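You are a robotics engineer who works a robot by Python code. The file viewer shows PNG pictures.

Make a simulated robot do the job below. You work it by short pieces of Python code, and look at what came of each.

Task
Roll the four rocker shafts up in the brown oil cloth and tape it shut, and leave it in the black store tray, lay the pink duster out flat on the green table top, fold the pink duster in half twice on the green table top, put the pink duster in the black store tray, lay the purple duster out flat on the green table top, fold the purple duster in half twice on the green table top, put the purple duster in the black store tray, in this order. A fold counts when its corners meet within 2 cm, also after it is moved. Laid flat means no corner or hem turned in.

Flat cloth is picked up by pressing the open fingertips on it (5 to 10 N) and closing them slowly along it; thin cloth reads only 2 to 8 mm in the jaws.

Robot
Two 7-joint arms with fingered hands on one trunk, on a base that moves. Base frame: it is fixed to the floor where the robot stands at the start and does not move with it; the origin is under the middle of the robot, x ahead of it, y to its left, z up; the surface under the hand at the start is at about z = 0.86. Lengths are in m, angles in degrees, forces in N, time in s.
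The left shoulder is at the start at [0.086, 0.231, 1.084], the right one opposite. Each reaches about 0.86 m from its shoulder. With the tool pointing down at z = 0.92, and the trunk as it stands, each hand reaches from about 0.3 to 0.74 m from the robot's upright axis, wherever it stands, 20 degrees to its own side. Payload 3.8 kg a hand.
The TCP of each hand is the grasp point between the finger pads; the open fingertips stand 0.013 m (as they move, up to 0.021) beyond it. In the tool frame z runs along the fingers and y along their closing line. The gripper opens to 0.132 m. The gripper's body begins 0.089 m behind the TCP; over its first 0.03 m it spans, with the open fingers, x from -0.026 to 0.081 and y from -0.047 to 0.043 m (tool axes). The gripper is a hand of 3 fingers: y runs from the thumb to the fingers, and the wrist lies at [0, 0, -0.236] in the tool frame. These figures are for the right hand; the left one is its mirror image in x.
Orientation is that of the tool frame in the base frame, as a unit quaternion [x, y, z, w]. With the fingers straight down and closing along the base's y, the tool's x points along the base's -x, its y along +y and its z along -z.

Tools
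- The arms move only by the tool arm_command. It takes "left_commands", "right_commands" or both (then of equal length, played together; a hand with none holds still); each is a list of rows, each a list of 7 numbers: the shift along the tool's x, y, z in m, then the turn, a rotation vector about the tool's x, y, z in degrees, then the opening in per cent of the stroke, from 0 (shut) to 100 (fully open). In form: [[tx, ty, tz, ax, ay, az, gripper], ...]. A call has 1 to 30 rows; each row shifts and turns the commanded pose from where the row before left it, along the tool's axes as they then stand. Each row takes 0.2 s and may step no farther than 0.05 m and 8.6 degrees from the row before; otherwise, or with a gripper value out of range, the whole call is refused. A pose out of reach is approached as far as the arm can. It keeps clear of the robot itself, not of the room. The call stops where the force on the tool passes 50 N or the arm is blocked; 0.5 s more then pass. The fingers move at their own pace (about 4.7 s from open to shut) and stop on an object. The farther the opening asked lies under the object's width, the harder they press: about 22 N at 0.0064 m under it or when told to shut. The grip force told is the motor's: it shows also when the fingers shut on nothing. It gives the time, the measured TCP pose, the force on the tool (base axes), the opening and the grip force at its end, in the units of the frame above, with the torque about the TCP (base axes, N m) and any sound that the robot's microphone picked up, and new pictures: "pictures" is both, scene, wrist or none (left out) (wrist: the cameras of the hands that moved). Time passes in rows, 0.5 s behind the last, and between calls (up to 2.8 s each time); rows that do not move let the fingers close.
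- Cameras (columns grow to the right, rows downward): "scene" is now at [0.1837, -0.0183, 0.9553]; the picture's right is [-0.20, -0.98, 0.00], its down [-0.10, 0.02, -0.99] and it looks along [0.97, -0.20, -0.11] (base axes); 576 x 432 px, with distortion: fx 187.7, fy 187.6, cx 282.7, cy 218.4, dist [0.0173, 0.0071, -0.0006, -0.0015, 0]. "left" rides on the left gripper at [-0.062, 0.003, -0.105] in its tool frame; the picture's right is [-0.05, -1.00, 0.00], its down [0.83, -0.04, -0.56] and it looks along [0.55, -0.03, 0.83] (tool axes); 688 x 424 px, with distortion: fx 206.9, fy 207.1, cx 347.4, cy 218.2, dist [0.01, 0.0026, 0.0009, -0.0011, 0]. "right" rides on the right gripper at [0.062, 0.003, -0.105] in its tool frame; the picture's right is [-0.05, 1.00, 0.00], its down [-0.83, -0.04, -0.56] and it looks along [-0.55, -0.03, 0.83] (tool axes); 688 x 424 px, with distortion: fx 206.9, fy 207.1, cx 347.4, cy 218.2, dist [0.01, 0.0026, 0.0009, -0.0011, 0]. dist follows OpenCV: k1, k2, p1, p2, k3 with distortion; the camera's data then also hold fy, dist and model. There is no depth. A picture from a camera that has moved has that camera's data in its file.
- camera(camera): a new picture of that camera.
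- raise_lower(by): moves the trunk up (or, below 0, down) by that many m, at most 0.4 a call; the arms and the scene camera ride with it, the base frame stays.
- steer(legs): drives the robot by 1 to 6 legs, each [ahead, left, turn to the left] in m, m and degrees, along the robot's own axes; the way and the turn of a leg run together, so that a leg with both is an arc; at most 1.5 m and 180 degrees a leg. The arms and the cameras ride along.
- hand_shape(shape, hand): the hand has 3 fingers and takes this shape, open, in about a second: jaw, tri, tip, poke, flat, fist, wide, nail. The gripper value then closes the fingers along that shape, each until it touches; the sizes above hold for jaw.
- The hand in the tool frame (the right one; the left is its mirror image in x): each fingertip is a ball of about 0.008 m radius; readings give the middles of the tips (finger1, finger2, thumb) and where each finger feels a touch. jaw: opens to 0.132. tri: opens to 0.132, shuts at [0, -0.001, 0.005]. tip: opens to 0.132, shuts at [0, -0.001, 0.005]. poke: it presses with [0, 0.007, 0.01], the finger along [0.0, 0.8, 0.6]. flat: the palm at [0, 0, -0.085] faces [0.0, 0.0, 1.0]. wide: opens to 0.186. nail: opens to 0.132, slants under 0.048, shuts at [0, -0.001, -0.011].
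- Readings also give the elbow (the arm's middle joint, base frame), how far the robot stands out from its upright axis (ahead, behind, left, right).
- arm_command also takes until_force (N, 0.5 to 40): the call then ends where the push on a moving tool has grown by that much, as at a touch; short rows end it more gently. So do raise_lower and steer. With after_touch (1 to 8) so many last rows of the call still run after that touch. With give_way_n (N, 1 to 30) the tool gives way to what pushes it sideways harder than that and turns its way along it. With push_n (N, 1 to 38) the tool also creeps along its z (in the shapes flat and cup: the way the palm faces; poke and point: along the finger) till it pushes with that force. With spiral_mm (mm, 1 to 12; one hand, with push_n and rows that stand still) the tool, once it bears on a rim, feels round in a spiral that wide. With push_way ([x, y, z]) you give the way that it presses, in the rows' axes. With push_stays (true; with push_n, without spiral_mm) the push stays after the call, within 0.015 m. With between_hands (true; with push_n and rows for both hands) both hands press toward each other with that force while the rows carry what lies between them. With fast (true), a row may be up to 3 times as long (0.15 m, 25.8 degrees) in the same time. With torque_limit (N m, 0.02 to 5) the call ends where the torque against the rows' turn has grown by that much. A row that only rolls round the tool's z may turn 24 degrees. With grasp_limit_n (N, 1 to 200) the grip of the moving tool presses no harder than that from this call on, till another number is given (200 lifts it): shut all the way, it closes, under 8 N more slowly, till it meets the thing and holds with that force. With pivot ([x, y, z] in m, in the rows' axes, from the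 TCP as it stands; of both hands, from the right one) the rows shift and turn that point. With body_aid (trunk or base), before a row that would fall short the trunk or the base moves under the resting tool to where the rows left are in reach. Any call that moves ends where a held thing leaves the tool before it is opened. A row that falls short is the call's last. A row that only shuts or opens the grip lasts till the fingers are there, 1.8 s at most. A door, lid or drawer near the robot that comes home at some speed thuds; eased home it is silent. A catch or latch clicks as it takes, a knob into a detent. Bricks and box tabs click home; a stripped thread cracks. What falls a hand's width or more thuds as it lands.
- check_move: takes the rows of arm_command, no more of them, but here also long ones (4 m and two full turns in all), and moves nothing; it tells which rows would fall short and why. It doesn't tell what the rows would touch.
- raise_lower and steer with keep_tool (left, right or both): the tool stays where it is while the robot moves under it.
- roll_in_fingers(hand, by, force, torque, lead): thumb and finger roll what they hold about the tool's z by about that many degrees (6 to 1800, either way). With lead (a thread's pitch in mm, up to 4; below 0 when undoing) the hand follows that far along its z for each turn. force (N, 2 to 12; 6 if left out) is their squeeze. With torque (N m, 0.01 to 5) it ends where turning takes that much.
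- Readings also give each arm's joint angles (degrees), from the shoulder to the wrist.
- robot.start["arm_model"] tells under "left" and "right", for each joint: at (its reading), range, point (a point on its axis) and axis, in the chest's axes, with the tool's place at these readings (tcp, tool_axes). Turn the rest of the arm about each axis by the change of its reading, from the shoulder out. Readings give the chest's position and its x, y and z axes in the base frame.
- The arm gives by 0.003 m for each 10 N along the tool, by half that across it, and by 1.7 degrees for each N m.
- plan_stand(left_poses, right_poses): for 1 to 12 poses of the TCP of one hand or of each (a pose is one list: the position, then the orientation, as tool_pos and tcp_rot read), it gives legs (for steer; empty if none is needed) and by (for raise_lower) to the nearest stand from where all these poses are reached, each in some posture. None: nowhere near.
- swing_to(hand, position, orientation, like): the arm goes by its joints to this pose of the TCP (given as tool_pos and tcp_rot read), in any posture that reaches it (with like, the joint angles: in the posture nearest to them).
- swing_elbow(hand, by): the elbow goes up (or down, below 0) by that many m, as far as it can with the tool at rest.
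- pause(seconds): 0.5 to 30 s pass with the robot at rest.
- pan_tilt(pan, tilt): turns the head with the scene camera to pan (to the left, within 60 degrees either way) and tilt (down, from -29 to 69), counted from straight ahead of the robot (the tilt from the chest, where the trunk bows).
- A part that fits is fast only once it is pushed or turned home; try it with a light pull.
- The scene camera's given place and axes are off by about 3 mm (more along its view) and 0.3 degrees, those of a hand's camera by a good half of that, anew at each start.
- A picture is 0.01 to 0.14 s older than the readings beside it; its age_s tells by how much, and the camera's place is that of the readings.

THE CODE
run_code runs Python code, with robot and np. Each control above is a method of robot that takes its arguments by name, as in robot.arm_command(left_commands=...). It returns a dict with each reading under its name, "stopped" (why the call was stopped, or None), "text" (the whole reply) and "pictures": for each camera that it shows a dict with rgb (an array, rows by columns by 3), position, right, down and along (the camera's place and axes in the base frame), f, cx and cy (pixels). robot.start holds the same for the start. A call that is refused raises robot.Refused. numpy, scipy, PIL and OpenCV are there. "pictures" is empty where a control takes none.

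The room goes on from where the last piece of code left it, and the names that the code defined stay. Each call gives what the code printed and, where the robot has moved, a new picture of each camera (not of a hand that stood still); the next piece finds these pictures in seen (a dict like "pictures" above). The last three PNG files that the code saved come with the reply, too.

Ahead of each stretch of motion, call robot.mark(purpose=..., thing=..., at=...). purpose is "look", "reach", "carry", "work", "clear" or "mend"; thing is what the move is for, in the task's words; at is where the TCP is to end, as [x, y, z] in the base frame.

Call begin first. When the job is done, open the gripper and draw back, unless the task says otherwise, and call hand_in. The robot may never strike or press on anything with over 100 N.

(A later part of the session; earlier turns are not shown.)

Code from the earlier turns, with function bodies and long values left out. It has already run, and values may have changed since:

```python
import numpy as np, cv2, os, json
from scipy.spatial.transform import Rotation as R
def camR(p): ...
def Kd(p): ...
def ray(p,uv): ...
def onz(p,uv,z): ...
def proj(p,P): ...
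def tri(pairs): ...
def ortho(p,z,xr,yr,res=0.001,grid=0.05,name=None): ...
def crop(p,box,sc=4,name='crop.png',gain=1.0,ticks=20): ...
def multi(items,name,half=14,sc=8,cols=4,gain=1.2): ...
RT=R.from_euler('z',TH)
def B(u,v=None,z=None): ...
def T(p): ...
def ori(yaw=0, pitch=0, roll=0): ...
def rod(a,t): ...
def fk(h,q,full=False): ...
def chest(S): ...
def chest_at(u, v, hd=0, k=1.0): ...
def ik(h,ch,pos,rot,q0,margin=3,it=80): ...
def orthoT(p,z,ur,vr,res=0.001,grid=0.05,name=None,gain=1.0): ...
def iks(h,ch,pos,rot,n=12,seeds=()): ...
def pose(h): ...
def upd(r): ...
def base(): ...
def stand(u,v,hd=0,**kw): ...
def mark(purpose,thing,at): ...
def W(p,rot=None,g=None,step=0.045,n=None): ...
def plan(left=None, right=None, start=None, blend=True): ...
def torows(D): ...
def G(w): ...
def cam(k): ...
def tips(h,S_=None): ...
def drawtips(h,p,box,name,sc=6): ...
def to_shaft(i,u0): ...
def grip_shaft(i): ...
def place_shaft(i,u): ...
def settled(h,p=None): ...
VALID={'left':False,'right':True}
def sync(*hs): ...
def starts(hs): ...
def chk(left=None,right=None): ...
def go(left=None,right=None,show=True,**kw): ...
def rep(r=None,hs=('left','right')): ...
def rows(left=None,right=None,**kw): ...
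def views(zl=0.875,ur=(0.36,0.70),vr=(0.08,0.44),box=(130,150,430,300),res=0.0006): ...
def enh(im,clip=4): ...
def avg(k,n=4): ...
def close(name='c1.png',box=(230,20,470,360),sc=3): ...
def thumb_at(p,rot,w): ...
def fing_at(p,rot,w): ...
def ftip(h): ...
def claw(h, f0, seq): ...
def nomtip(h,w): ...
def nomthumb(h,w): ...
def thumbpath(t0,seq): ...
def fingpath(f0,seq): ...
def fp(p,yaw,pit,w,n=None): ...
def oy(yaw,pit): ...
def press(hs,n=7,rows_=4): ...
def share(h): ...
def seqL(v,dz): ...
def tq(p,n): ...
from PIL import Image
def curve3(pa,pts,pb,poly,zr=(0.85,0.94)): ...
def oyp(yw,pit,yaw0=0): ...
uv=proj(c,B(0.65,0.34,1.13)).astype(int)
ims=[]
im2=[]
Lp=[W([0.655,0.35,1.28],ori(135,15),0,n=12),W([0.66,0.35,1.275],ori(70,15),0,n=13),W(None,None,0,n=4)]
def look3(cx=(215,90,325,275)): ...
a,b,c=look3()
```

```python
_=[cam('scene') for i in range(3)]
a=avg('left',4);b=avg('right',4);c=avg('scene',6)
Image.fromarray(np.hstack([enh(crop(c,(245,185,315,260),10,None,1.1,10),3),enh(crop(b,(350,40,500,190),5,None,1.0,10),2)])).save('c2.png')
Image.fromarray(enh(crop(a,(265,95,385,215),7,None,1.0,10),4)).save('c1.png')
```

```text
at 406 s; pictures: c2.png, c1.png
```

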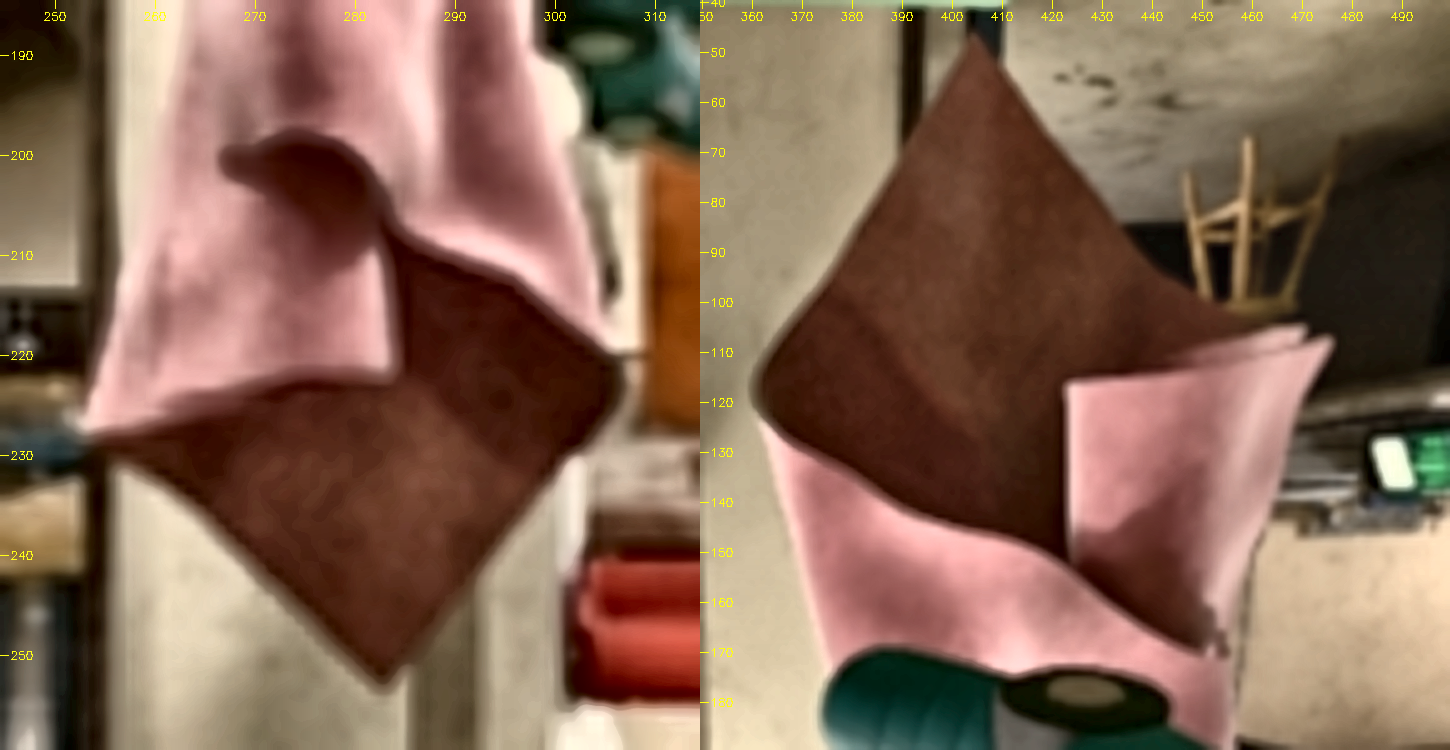

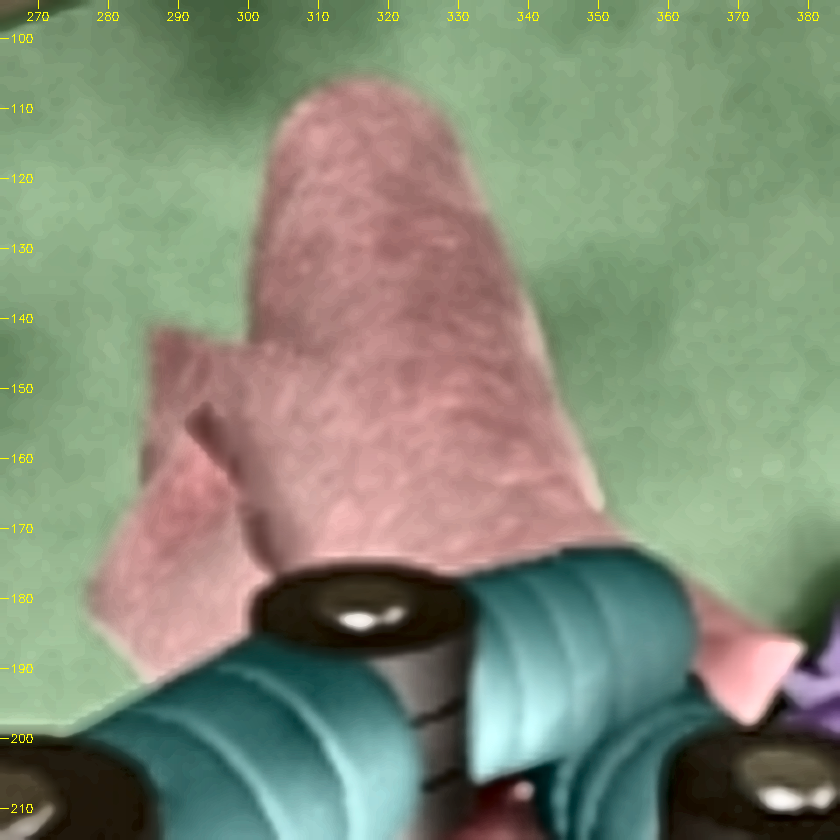

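```python
for nm,pairs in [('D',[(c,(284.5,222.5)),(b,(422.7,116))]),('Dtop',[(c,(282.5,208)),(b,(424,150))]),('Sfold',[(a,(286,141)),(b,(476,108))]),('Sfold',[(a,(286,141)),(b,(476,108)),(c,(258,226))]),('C',[(c,(282.5,253.5)),(b,(404.5,46.5))]),('B',[(c,(267,201)),(b,(453,170)),(a,(293,153))]),('hem',[(c,(284,208)),(b,(395,144))]),('hemR',[(c,(306.5,222)),(b,(360.5,118))]),('lobe',[(c,(252.5,228)),(a,(316,106))])]:
    X,e=tri(pairs);print(nm,T(X).round(4),e,round(np.linalg.norm(T(X)-pose('left')[0]),3))
X,e=tri([(c,(284.5,222.5)),(b,(422.7,116))]);print(proj(a,X))
for sv in [(280,181),(284,165)]:
    for z in (1.04,1.07,1.09,1.11): print(sv,z,T(onz(a,sv,z)).round(3),proj(c,onz(a,sv,z)).round(0),proj(b,onz(a,sv,z)).round(0))
```

```text
D [0.6286 0.3141 1.0324] [0.0007, 0.0007] 0.247
Dtop [0.6298 0.3183 1.0624] [0.0003, 0.0003] 0.217
Sfold [0.6255 0.3625 1.0288] [0.0017, 0.0017] 0.249
Sfold [0.6256 0.3652 1.0266] [0.0043, 0.0018, 0.0051] 0.251
C [0.7071 0.3284 0.9513] [0.0008, 0.0008] 0.328
B [0.6314 0.3517 1.0807] [0.0033, 0.0033, 0.0008] 0.196
hem [0.7173 0.3248 1.0609] [0.0062, 0.0062] 0.223
hemR [0.6733 0.2675 1.0296] [0.0027, 0.0027] 0.259
lobe [0.6885 0.3957 1.017 ] [0.005, 0.005] 0.264
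[299.97474865 169.16542175]
(280, 181) 1.04 [0.592 0.31  1.04 ] [284. 219.] [441. 119.]
(280, 181) 1.07 [0.597 0.319 1.07 ] [280. 203.] [444. 159.]
(280, 181) 1.09 [0.6   0.324 1.09 ] [277. 193.] [445. 182.]
(280, 181) 1.11 [0.604 0.33  1.11 ] [275. 183.] [447. 203.]
(284, 165) 1.04 [0.609 0.331 1.04 ] [275. 219.] [453. 121.]
(284, 165) 1.07 [0.612 0.338 1.07 ] [272. 204.] [453. 157.]
(284, 165) 1.09 [0.615 0.343 1.09 ] [270. 194.] [454. 179.]
(284, 165) 1.11 [0.617 0.347 1.11 ] [268. 184.] [454. 198.]
at 406 s; pictures: none, as the robot has not moved
```

```python
oo=oyp(55,98);zt=(RT.inv()*oo).apply([0,0,1]);yt=(RT.inv()*oo).apply([0,1,0]);print(zt,yt)
bc=np.array([0.6295,0.329,1.045]);g0=bc-0.0045*zt
pre=g0-0.06*zt-[0,0,0.008]
Rp=[W(pre,oo,G(0.04),n=8)]
if chk(None,Rp+[W(g0,oo)]):
    mark('reach','pink duster',g0)
    go(None,Rp)
    a=cam('left');b=avg('right',3);c=avg('scene',3)
    print(proj(b,B(0.6286,0.3141,1.0324)))
    Image.fromarray(np.hstack([enh(crop(c,(245,185,335,260),8,None,1.1,10),3),enh(crop(b,(270,90,470,290),3,None,1.0,10),2)])).save('c2.png')
```

```text
[0.56799443 0.81118011 0.1391731 ] [-8.19152044e-01  5.73576436e-01  5.55111512e-17]
10 ['every row is in reach']
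t 408.4 stopped: None
 right: T[0.5919 0.2764 1.0281] z[0.56 0.81 0.13] y[-0.82  0.57  0.  ] F[ 0.3 -0.7  0.1] w0.0392 gf0.2 q[73, 58, -67, 116, -59, -23, 39]
  > stops so far: 1
[337.78410857 170.76143675]
at 409 s; pictures: scene, right, c2.png
```

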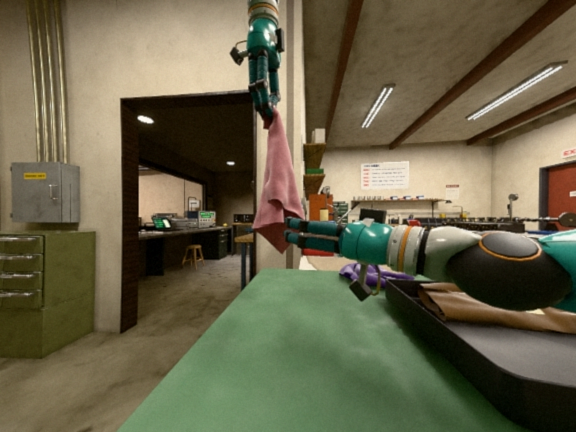

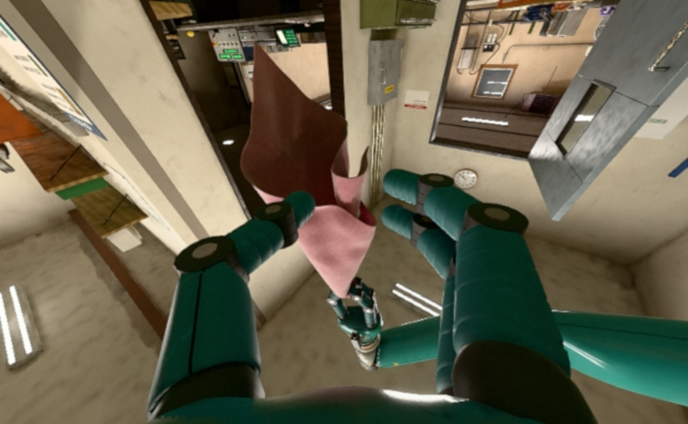

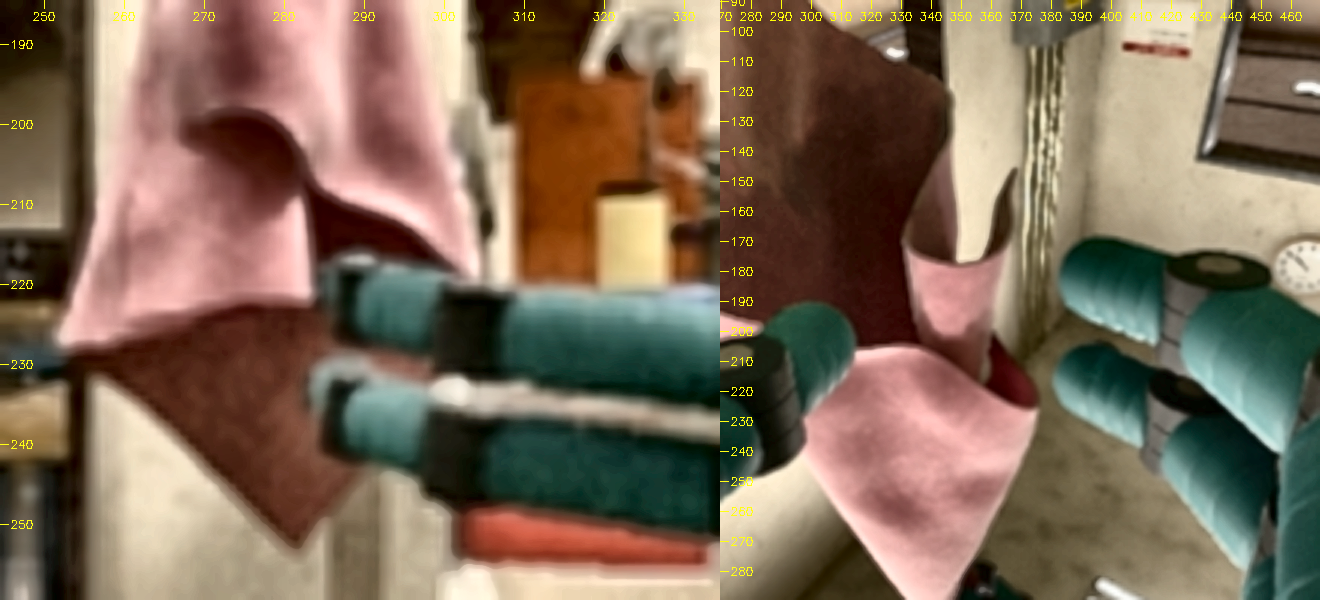

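```python
Dp=curve3(b,[(369,146)],c,[(258,226),(262,224),(264,224)],zr=(0.99,1.06)) if False else None
Lp=[W([0.66,0.365,1.275],ori(130,15),0,n=11),W([0.655,0.365,1.275],ori(200,15),0,n=13),W(None,None,0,n=5)]
oo=oyp(45,98)
Rp=[W([0.585,0.262,1.026],oyp(50,98),G(0.036),n=11),W([0.60,0.268,1.026],oo,G(0.036),n=13),W(None,None,G(0.036),n=5)]
if chk(Lp,Rp):
    mark('work','pink duster',[0.655,0.365,1.275])
    go(Lp,Rp);upd(robot.pause(seconds=2.0));_=[cam('scene') for i in range(2)]
    a=avg('left',3);b=avg('right',3);c=avg('scene',4)
    Image.fromarray(np.hstack([enh(crop(c,(225,185,315,260),8,None,1.1,10),3),enh(crop(b,(260,70,460,270),3,None,1.0,10),2)])).save('c2.png')
    Image.fromarray(enh(crop(a,(300,20,440,200),5,None,1.0,10),3)).save('c1.png')
```

```text
29 ['every row is in reach']
t 414.4 stopped: None
 left: T[0.6541 0.3651 1.2749] z[ 0.26 -0.   -0.97] y[ 0.33 -0.94  0.09] F[ 0.  -0.2  0.2] w0.0 gf22.0 q[142, 38, -76, 37, -82, 109, 142]
 right: T[0.5993 0.2682 1.0254] z[0.7  0.7  0.13] y[-0.71  0.7  -0.  ] F[ 0.  -0.6  0.1] w0.0359 gf0.0 q[76, 58, -73, 120, -45, -38, 24]
  > stops so far: 1
at 417 s; pictures: scene, right, left, c2.png, c1.png
```

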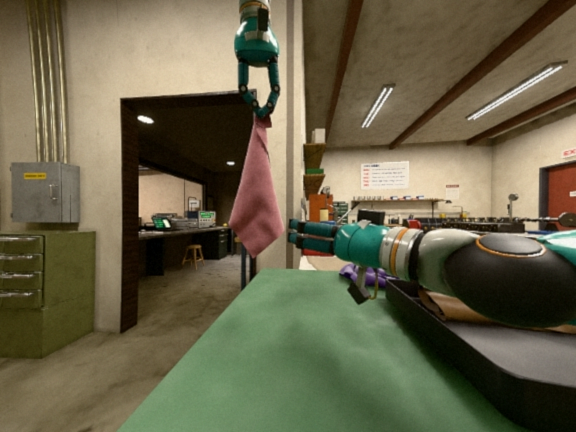

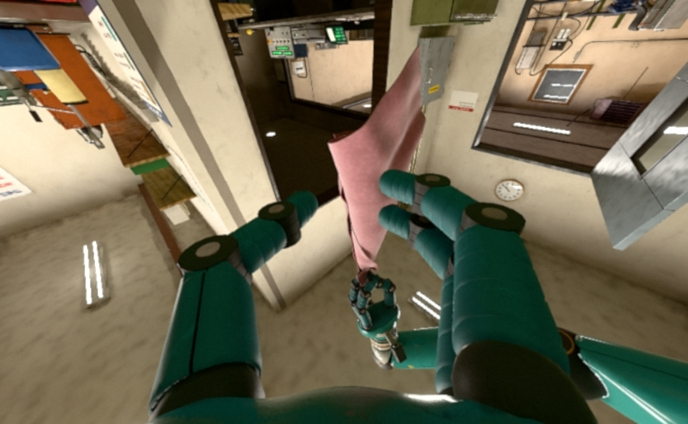

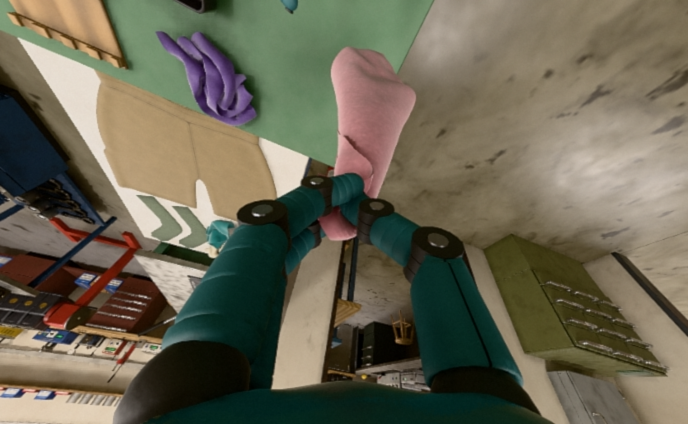

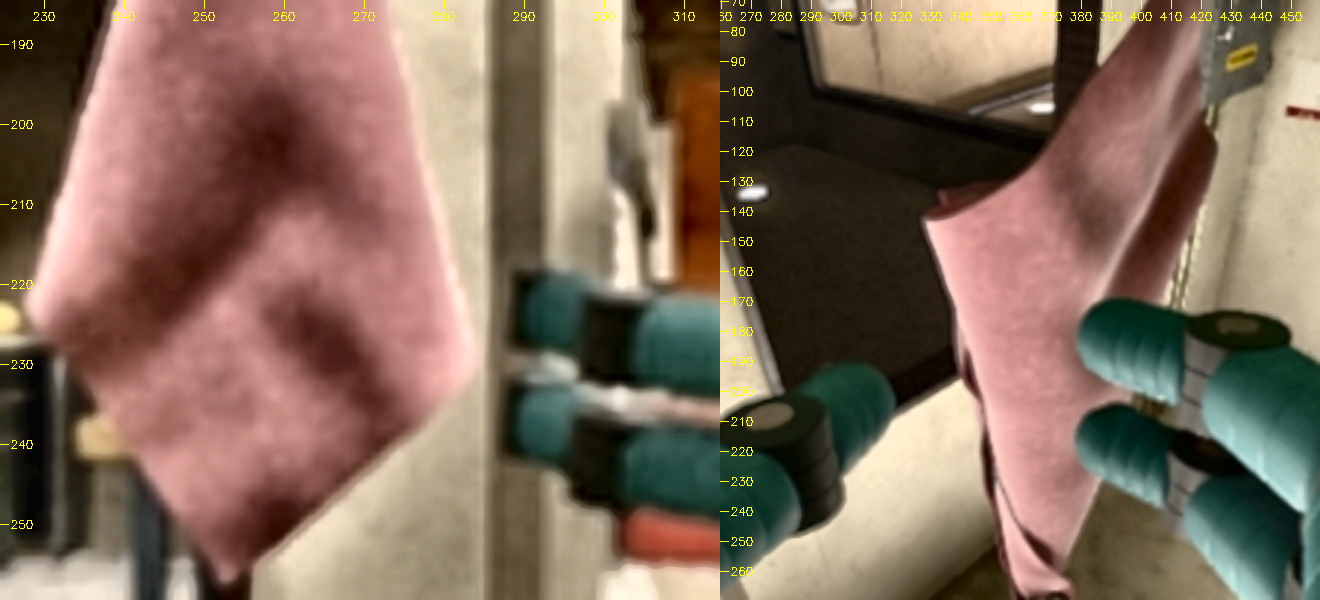

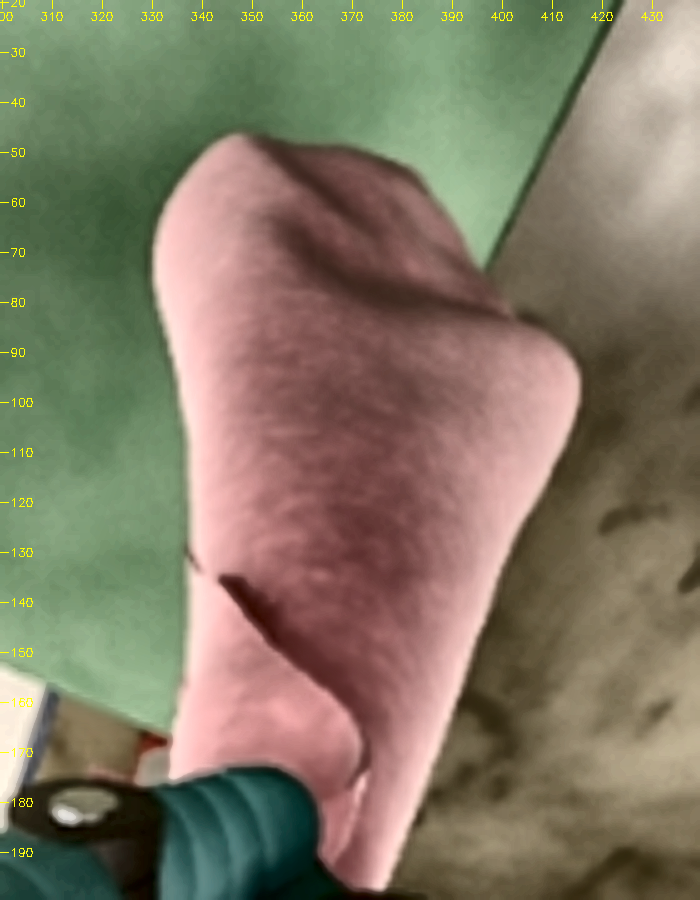

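```python
go([W([0.655,0.365,1.275],ori(155,15),0,n=12),W(None,None,0,n=4)],None);upd(robot.pause(seconds=1.5));_=[cam('scene') for i in range(2)]
def lk():
    a=avg('left',3);b=avg('right',3);c=avg('scene',4)
    Image.fromarray(np.hstack([enh(crop(c,(225,185,315,260),8,None,1.1,10),3),enh(crop(b,(270,70,420,220),4,None,1.0,10),2)])).save('c2.png')
    Image.fromarray(enh(crop(a,(270,40,440,210),5,None,1.0,10),3)).save('c1.png');return a,b,c
a,b,c=lk()
```

```text
t 420.4 stopped: None
 left: T[0.6543 0.3655 1.2747] z[ 0.26 -0.   -0.97] y[-0.41 -0.91 -0.11] F[ 0.2 -0.2  0.1] w0.0 gf21.6 q[142, 38, -75, 37, -83, 110, 98]
  > stops so far: 1
at 422 s; pictures: scene, left, c2.png, c1.png
```

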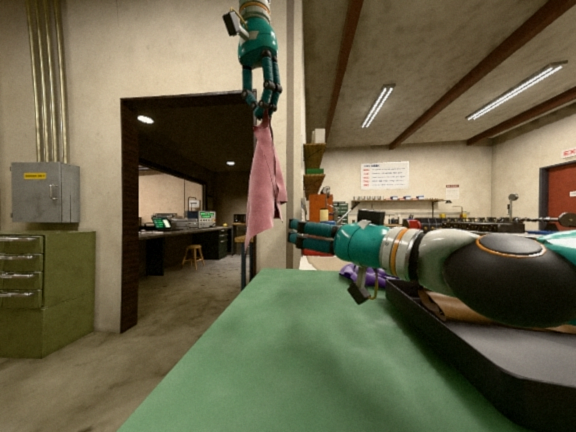

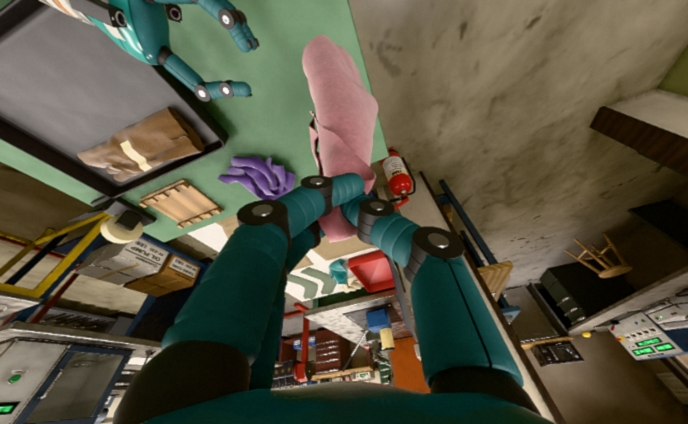

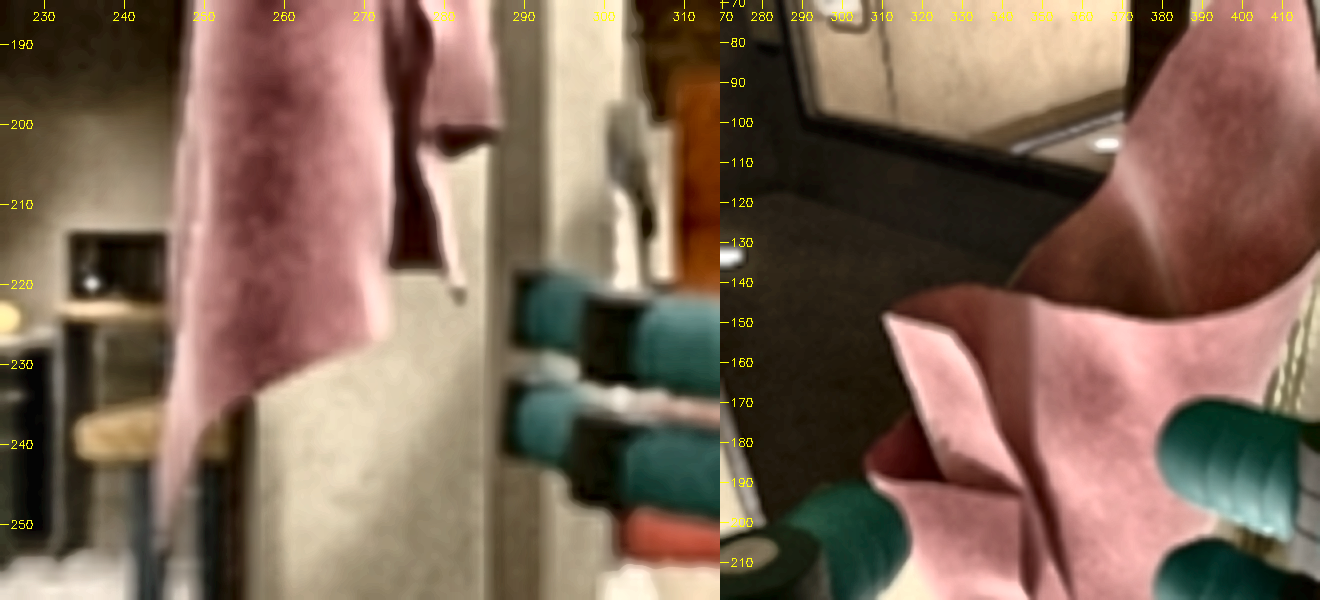

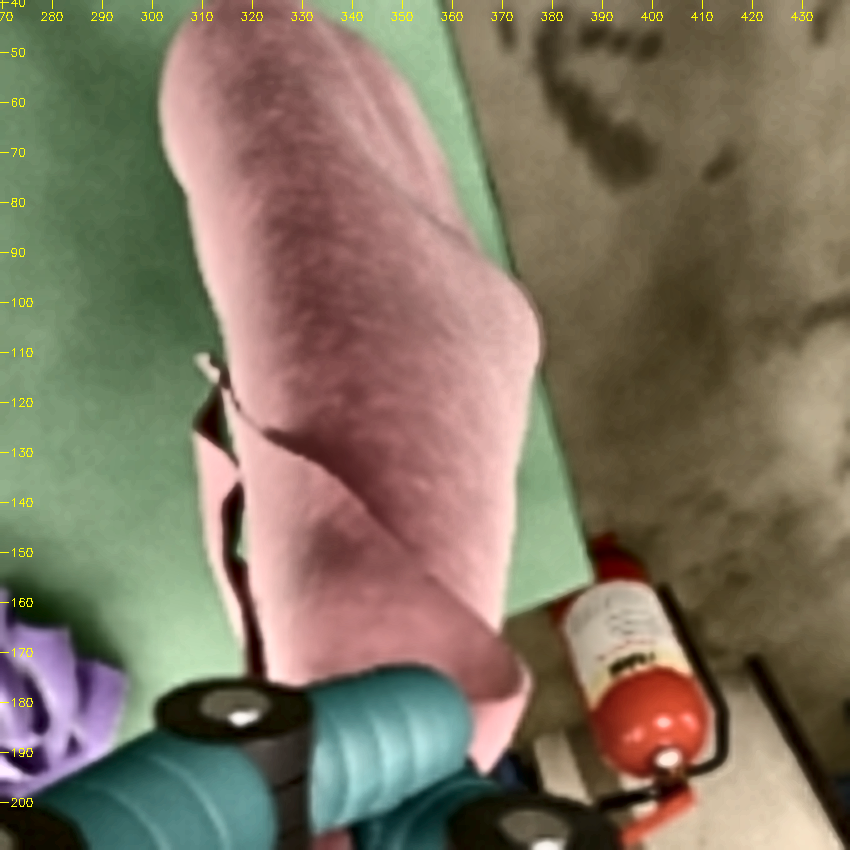

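```python
for nm,pairs in [('tip?',[(c,(282,222)),(b,(329,153))]),('tip?',[(c,(282,222)),(b,(311,148))]),('tipL',[(a,(309,111)),(b,(329,153))]),('tipL',[(a,(309,111)),(b,(311,148))]),('tipL',[(a,(309,111)),(c,(282,222))]),('u',[(c,(279.5,218)),(b,(311,148))]),('lobe',[(c,(273,226.5)),(b,(380,149.5))]),('lobe',[(c,(273,226.5)),(b,(347,145))]),('B',[(c,(277,201)),(b,(346,192))])]:
    X,e=tri(pairs);print(nm,T(X).round(4),e,round(np.linalg.norm(T(X)-pose('left')[0]),3))
for uv in [(311,148),(329,153),(320,144),(335,141),(347,145),(360,148),(380,149.5),(400,146)]:
    print(uv,[T(onz(b,uv,z)).round(3)[:2] for z in (1.02,1.03,1.04)])
Image.fromarray(enh(crop(b,(295,125,375,215),11,None,1.2,10),3)).save('c1.png')
```

```text
tip? [0.6816 0.3253 1.0335] [0.002, 0.002] 0.246
tip? [0.7112 0.3276 1.0346] [0.0045, 0.0045] 0.25
tipL [0.6762 0.3202 1.0318] [0.0006, 0.0006] 0.248
tipL [0.6823 0.3126 1.0229] [0.007, 0.007] 0.259
tipL [0.6751 0.3234 1.0327] [0.0024, 0.0024] 0.247
u [0.7277 0.3377 1.0436] [0.0029, 0.0029] 0.244
lobe [0.6319 0.339  1.0234] [0.0, 0.0] 0.254
lobe [0.6717 0.3431 1.0257] [0.0052, 0.0052] 0.251
B [0.6734 0.3364 1.0821] [0.0012, 0.0012] 0.196
(311, 148) [array([0.675, 0.299]), array([0.696, 0.314]), array([0.716, 0.328])]
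(329, 153) [array([0.655, 0.302]), array([0.673, 0.317]), array([0.691, 0.331])]
(320, 144) [array([0.675, 0.31 ]), array([0.696, 0.325]), array([0.717, 0.341])]
(335, 141) [array([0.67 , 0.323]), array([0.69, 0.34]), array([0.71 , 0.357])]
(347, 145) [array([0.655, 0.323]), array([0.673, 0.34 ]), array([0.69 , 0.358])]
(360, 148) [array([0.642, 0.325]), array([0.658, 0.343]), array([0.674, 0.36 ])]
(380, 149.5) [array([0.627, 0.333]), array([0.641, 0.351]), array([0.655, 0.37 ])]
(400, 146) [array([0.619, 0.348]), array([0.631, 0.369]), array([0.644, 0.39 ])]
at 422 s; pictures: c1.png
```

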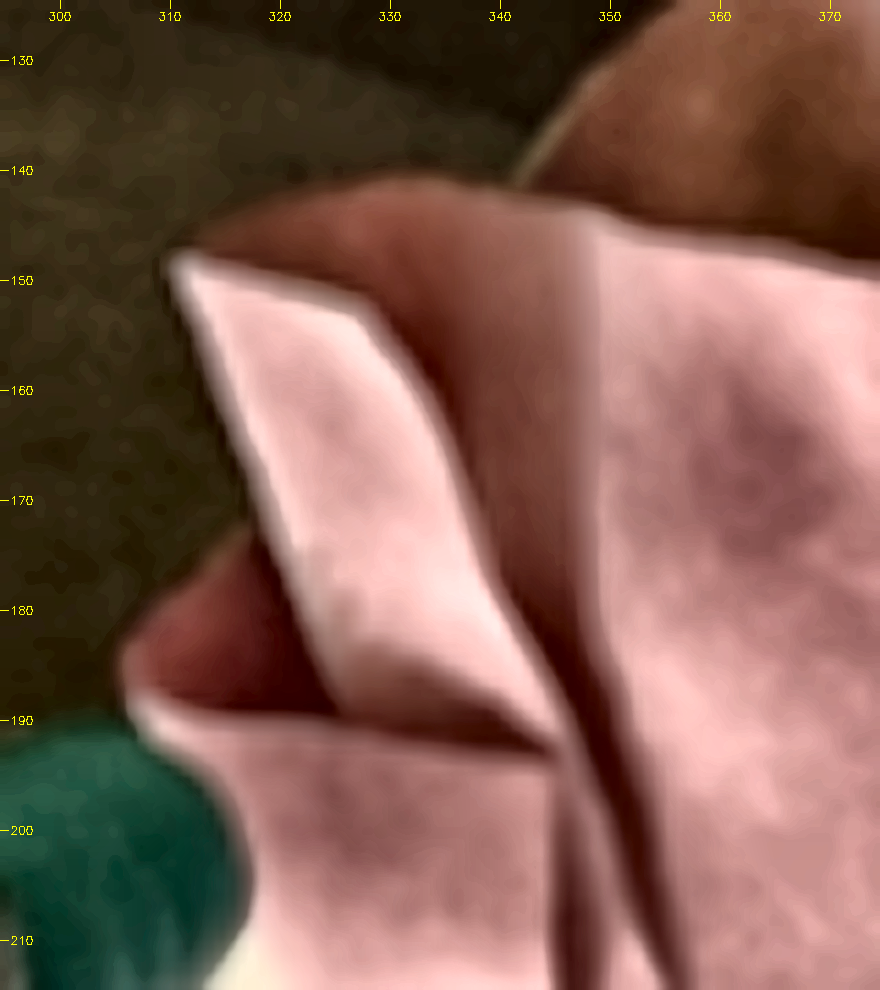

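```python
oo=oyp(56,96);zt=(RT.inv()*oo).apply([0,0,1])
bc=np.array([0.692,0.328,1.046]);g0=bc-0.0045*zt
Rp=[W(g0-0.05*zt,oo,G(0.038),n=4),W(g0,oo,G(0.038),n=6)]
VALID['right']=True
if chk(None,Rp):
    mark('reach','pink duster',g0)
    go(None,Rp)
    a=cam('left');b=cam('right');c=cam('scene')
    Image.fromarray(np.hstack([enh(crop(c,(235,185,315,260),8,None,1.1,10),3),enh(crop(b,(270,120,430,270),4,None,1.0,10),2)])).save('c2.png')
    Image.fromarray(enh(crop(a,(240,40,410,210),5,None,1.0,10),3)).save('c1.png')
```

```text
10 ['every row is in reach']
t 424.9 stopped: None
 right: T[0.6886 0.3244 1.0441] z[0.56 0.82 0.1 ] y[-0.83  0.56  0.  ] F[ 0.  -0.7 -0.1] w0.0374 gf0.0 q[78, 44, -59, 92, -63, -7, 44]
  > stops so far: 1
at 426 s; pictures: scene, right, c2.png, c1.png
```

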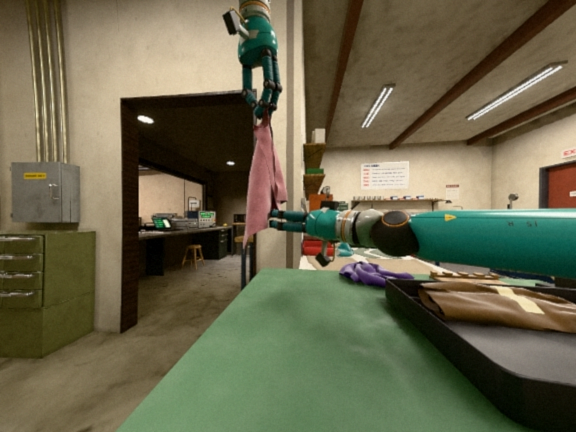

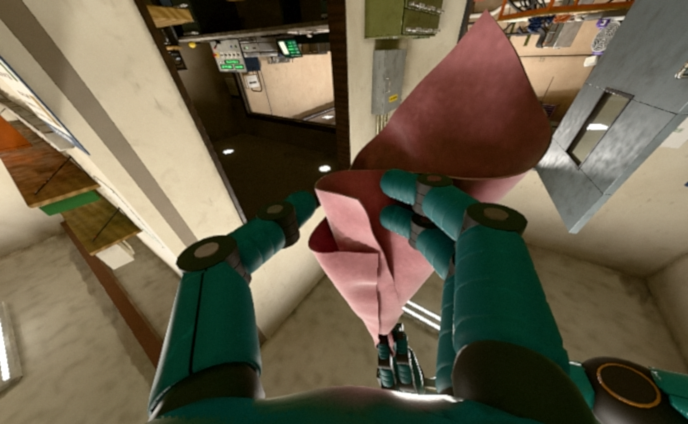

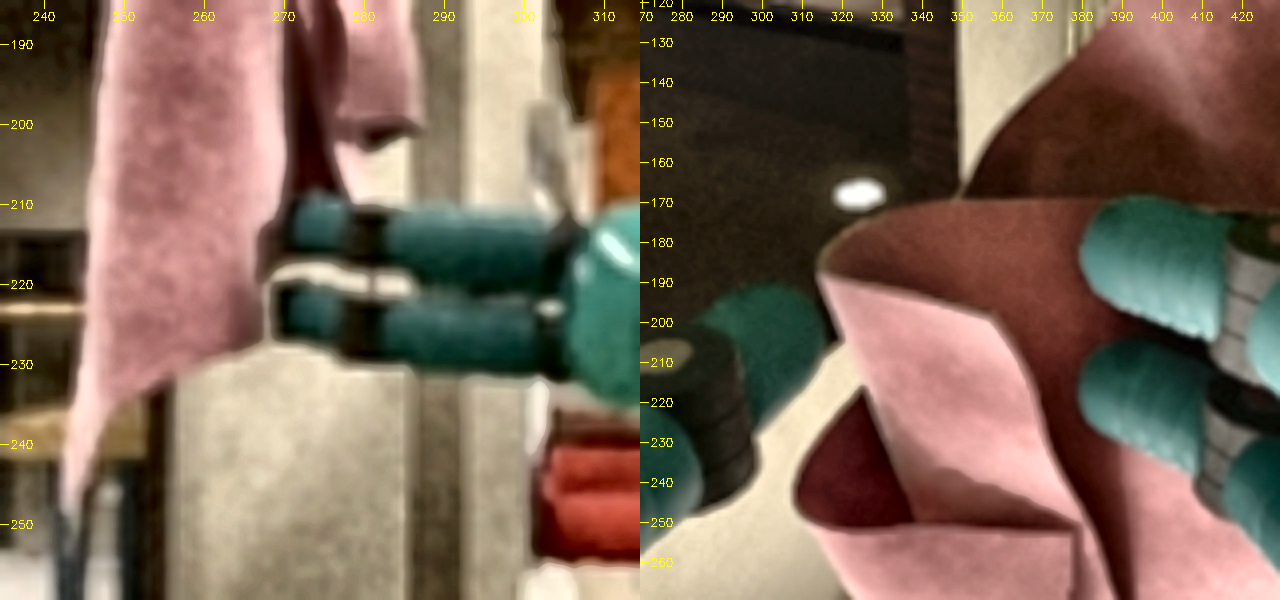

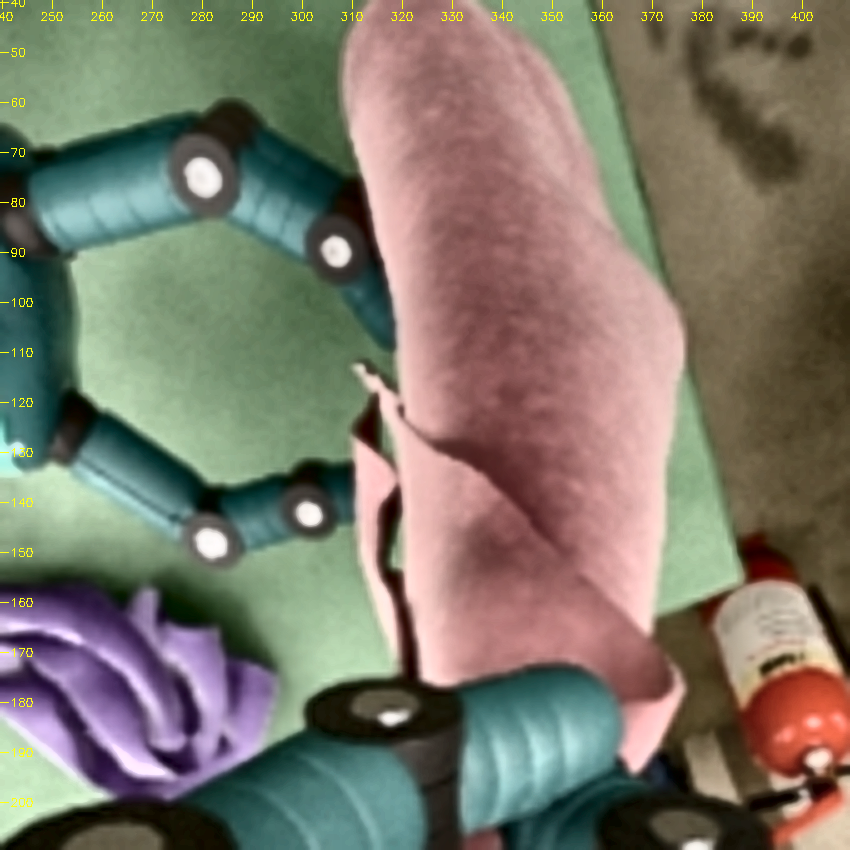

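```python
g1=g0+zt*0.003+[0,0,0.004]
go(None,[W(g1,oo,G(0.02),n=3),W(None,oo,0,n=1),W(None,oo,0,n=1)])
a=cam('left');b=cam('right');c=cam('scene')
Image.fromarray(np.hstack([enh(crop(a,(250,50,400,200),4,None,1.0,10),3),enh(crop(b,(270,120,430,270),4,None,1.0,10),2)])).save('c2.png')
```

```text
t 427.3 stopped: None
 right: T[0.6902 0.327  1.0488] z[0.56 0.82 0.1 ] y[-0.83  0.56  0.  ] F[ 0.1 -0.7  0.1] w0.0096 gf21.8 q[80, 44, -60, 92, -62, -7, 43]
  > stops so far: 1
at 429 s; pictures: scene, right, c2.png
```

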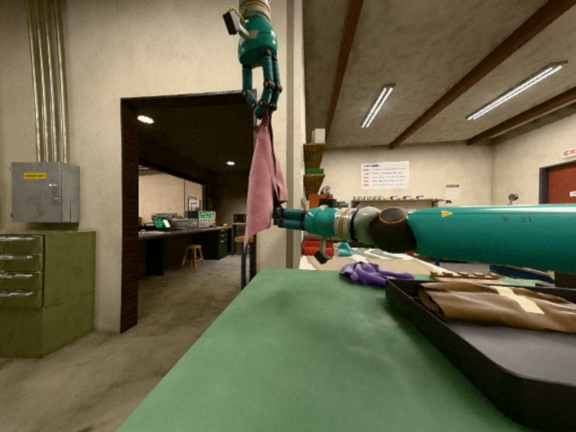

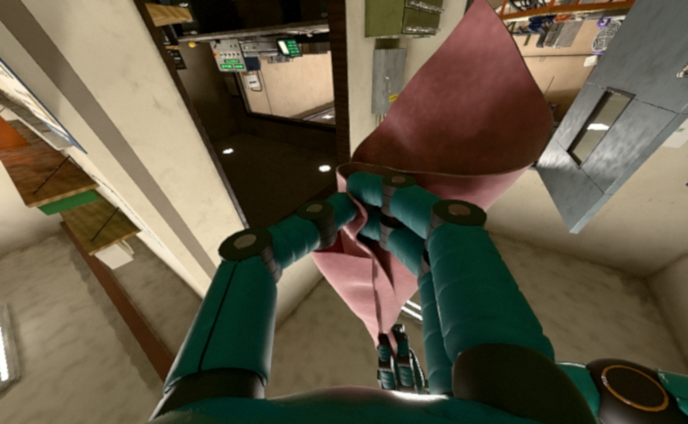

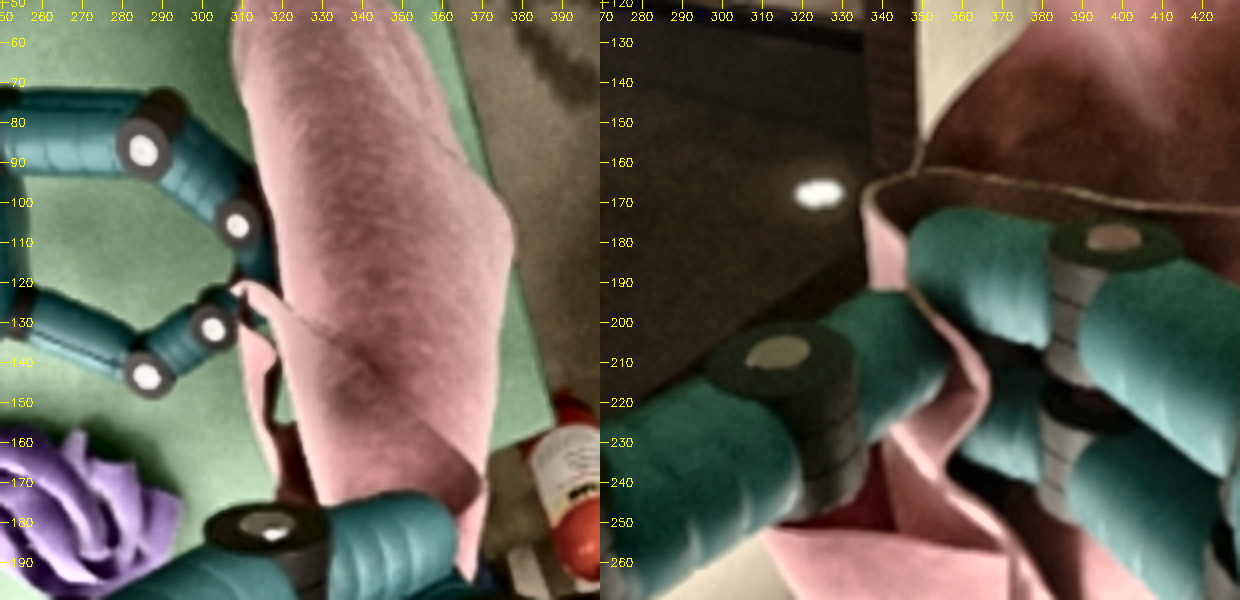

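```python
def frame(e1,az,el):
    z=np.array([np.cos(np.radians(el))*np.cos(np.radians(az)),np.cos(np.radians(el))*np.sin(np.radians(az)),np.sin(np.radians(el))])
    x=-np.array(e1,float);x/=np.linalg.norm(x);z=z-x*(x@z);z/=np.linalg.norm(z);y=np.cross(z,x)
    return RT*R.from_matrix(np.c_[x,y,z])
sync()
Lp=[];Rp=[]
for Ap,dv,az,el,pl,dist in [((0.68,0.37,1.26),(-0.2,-0.2,-0.96),42,0,20,0.225),((0.70,0.38,1.225),(-0.38,-0.5,-0.78),25,-15,26,0.215),((0.70,0.385,1.19),(-0.25,-0.87,-0.42),8,-35,28,0.21),((0.69,0.385,1.16),(0,-1,0),0,-52,28,0.21)]:
    dv=np.array(dv)/np.linalg.norm(dv);Lp.append(W(Ap,ori(155,pl),0,n=5));Rp.append(W(np.array(Ap)+dist*dv,frame(-dv,az,el),0,n=5))
if chk(Lp,Rp):
    mark('work','pink duster',Rp[-1]['p'])
    go(Lp,Rp);upd(robot.pause(seconds=1.0))
    c=cam('scene');crop(c,(220,110,390,290),6,'c2.png',1.2,10);close(box=(200,20,500,330),sc=3)
```

```text
20 ['every row is in reach']
t 433.2 stopped: None
 left: T[0.6898 0.385  1.1601] z[ 0.47  0.   -0.88] y[-0.37 -0.91 -0.2 ] F[ 0.2 -0.5  0. ] w0.0 gf21.9 q[128, 54, -78, 76, -90, 87, 116]
 right: T[0.6902 0.1744 1.1601] z[ 0.62  0.   -0.79] y[-0.79  0.   -0.62] F[ 0.2 -0.4  0. ] w0.0011 gf22.1 q[150, 49, -112, 84, 100, -61, -117]
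  > stops so far: 1
at 435 s; pictures: scene, right, left, c2.png, c1.png
```

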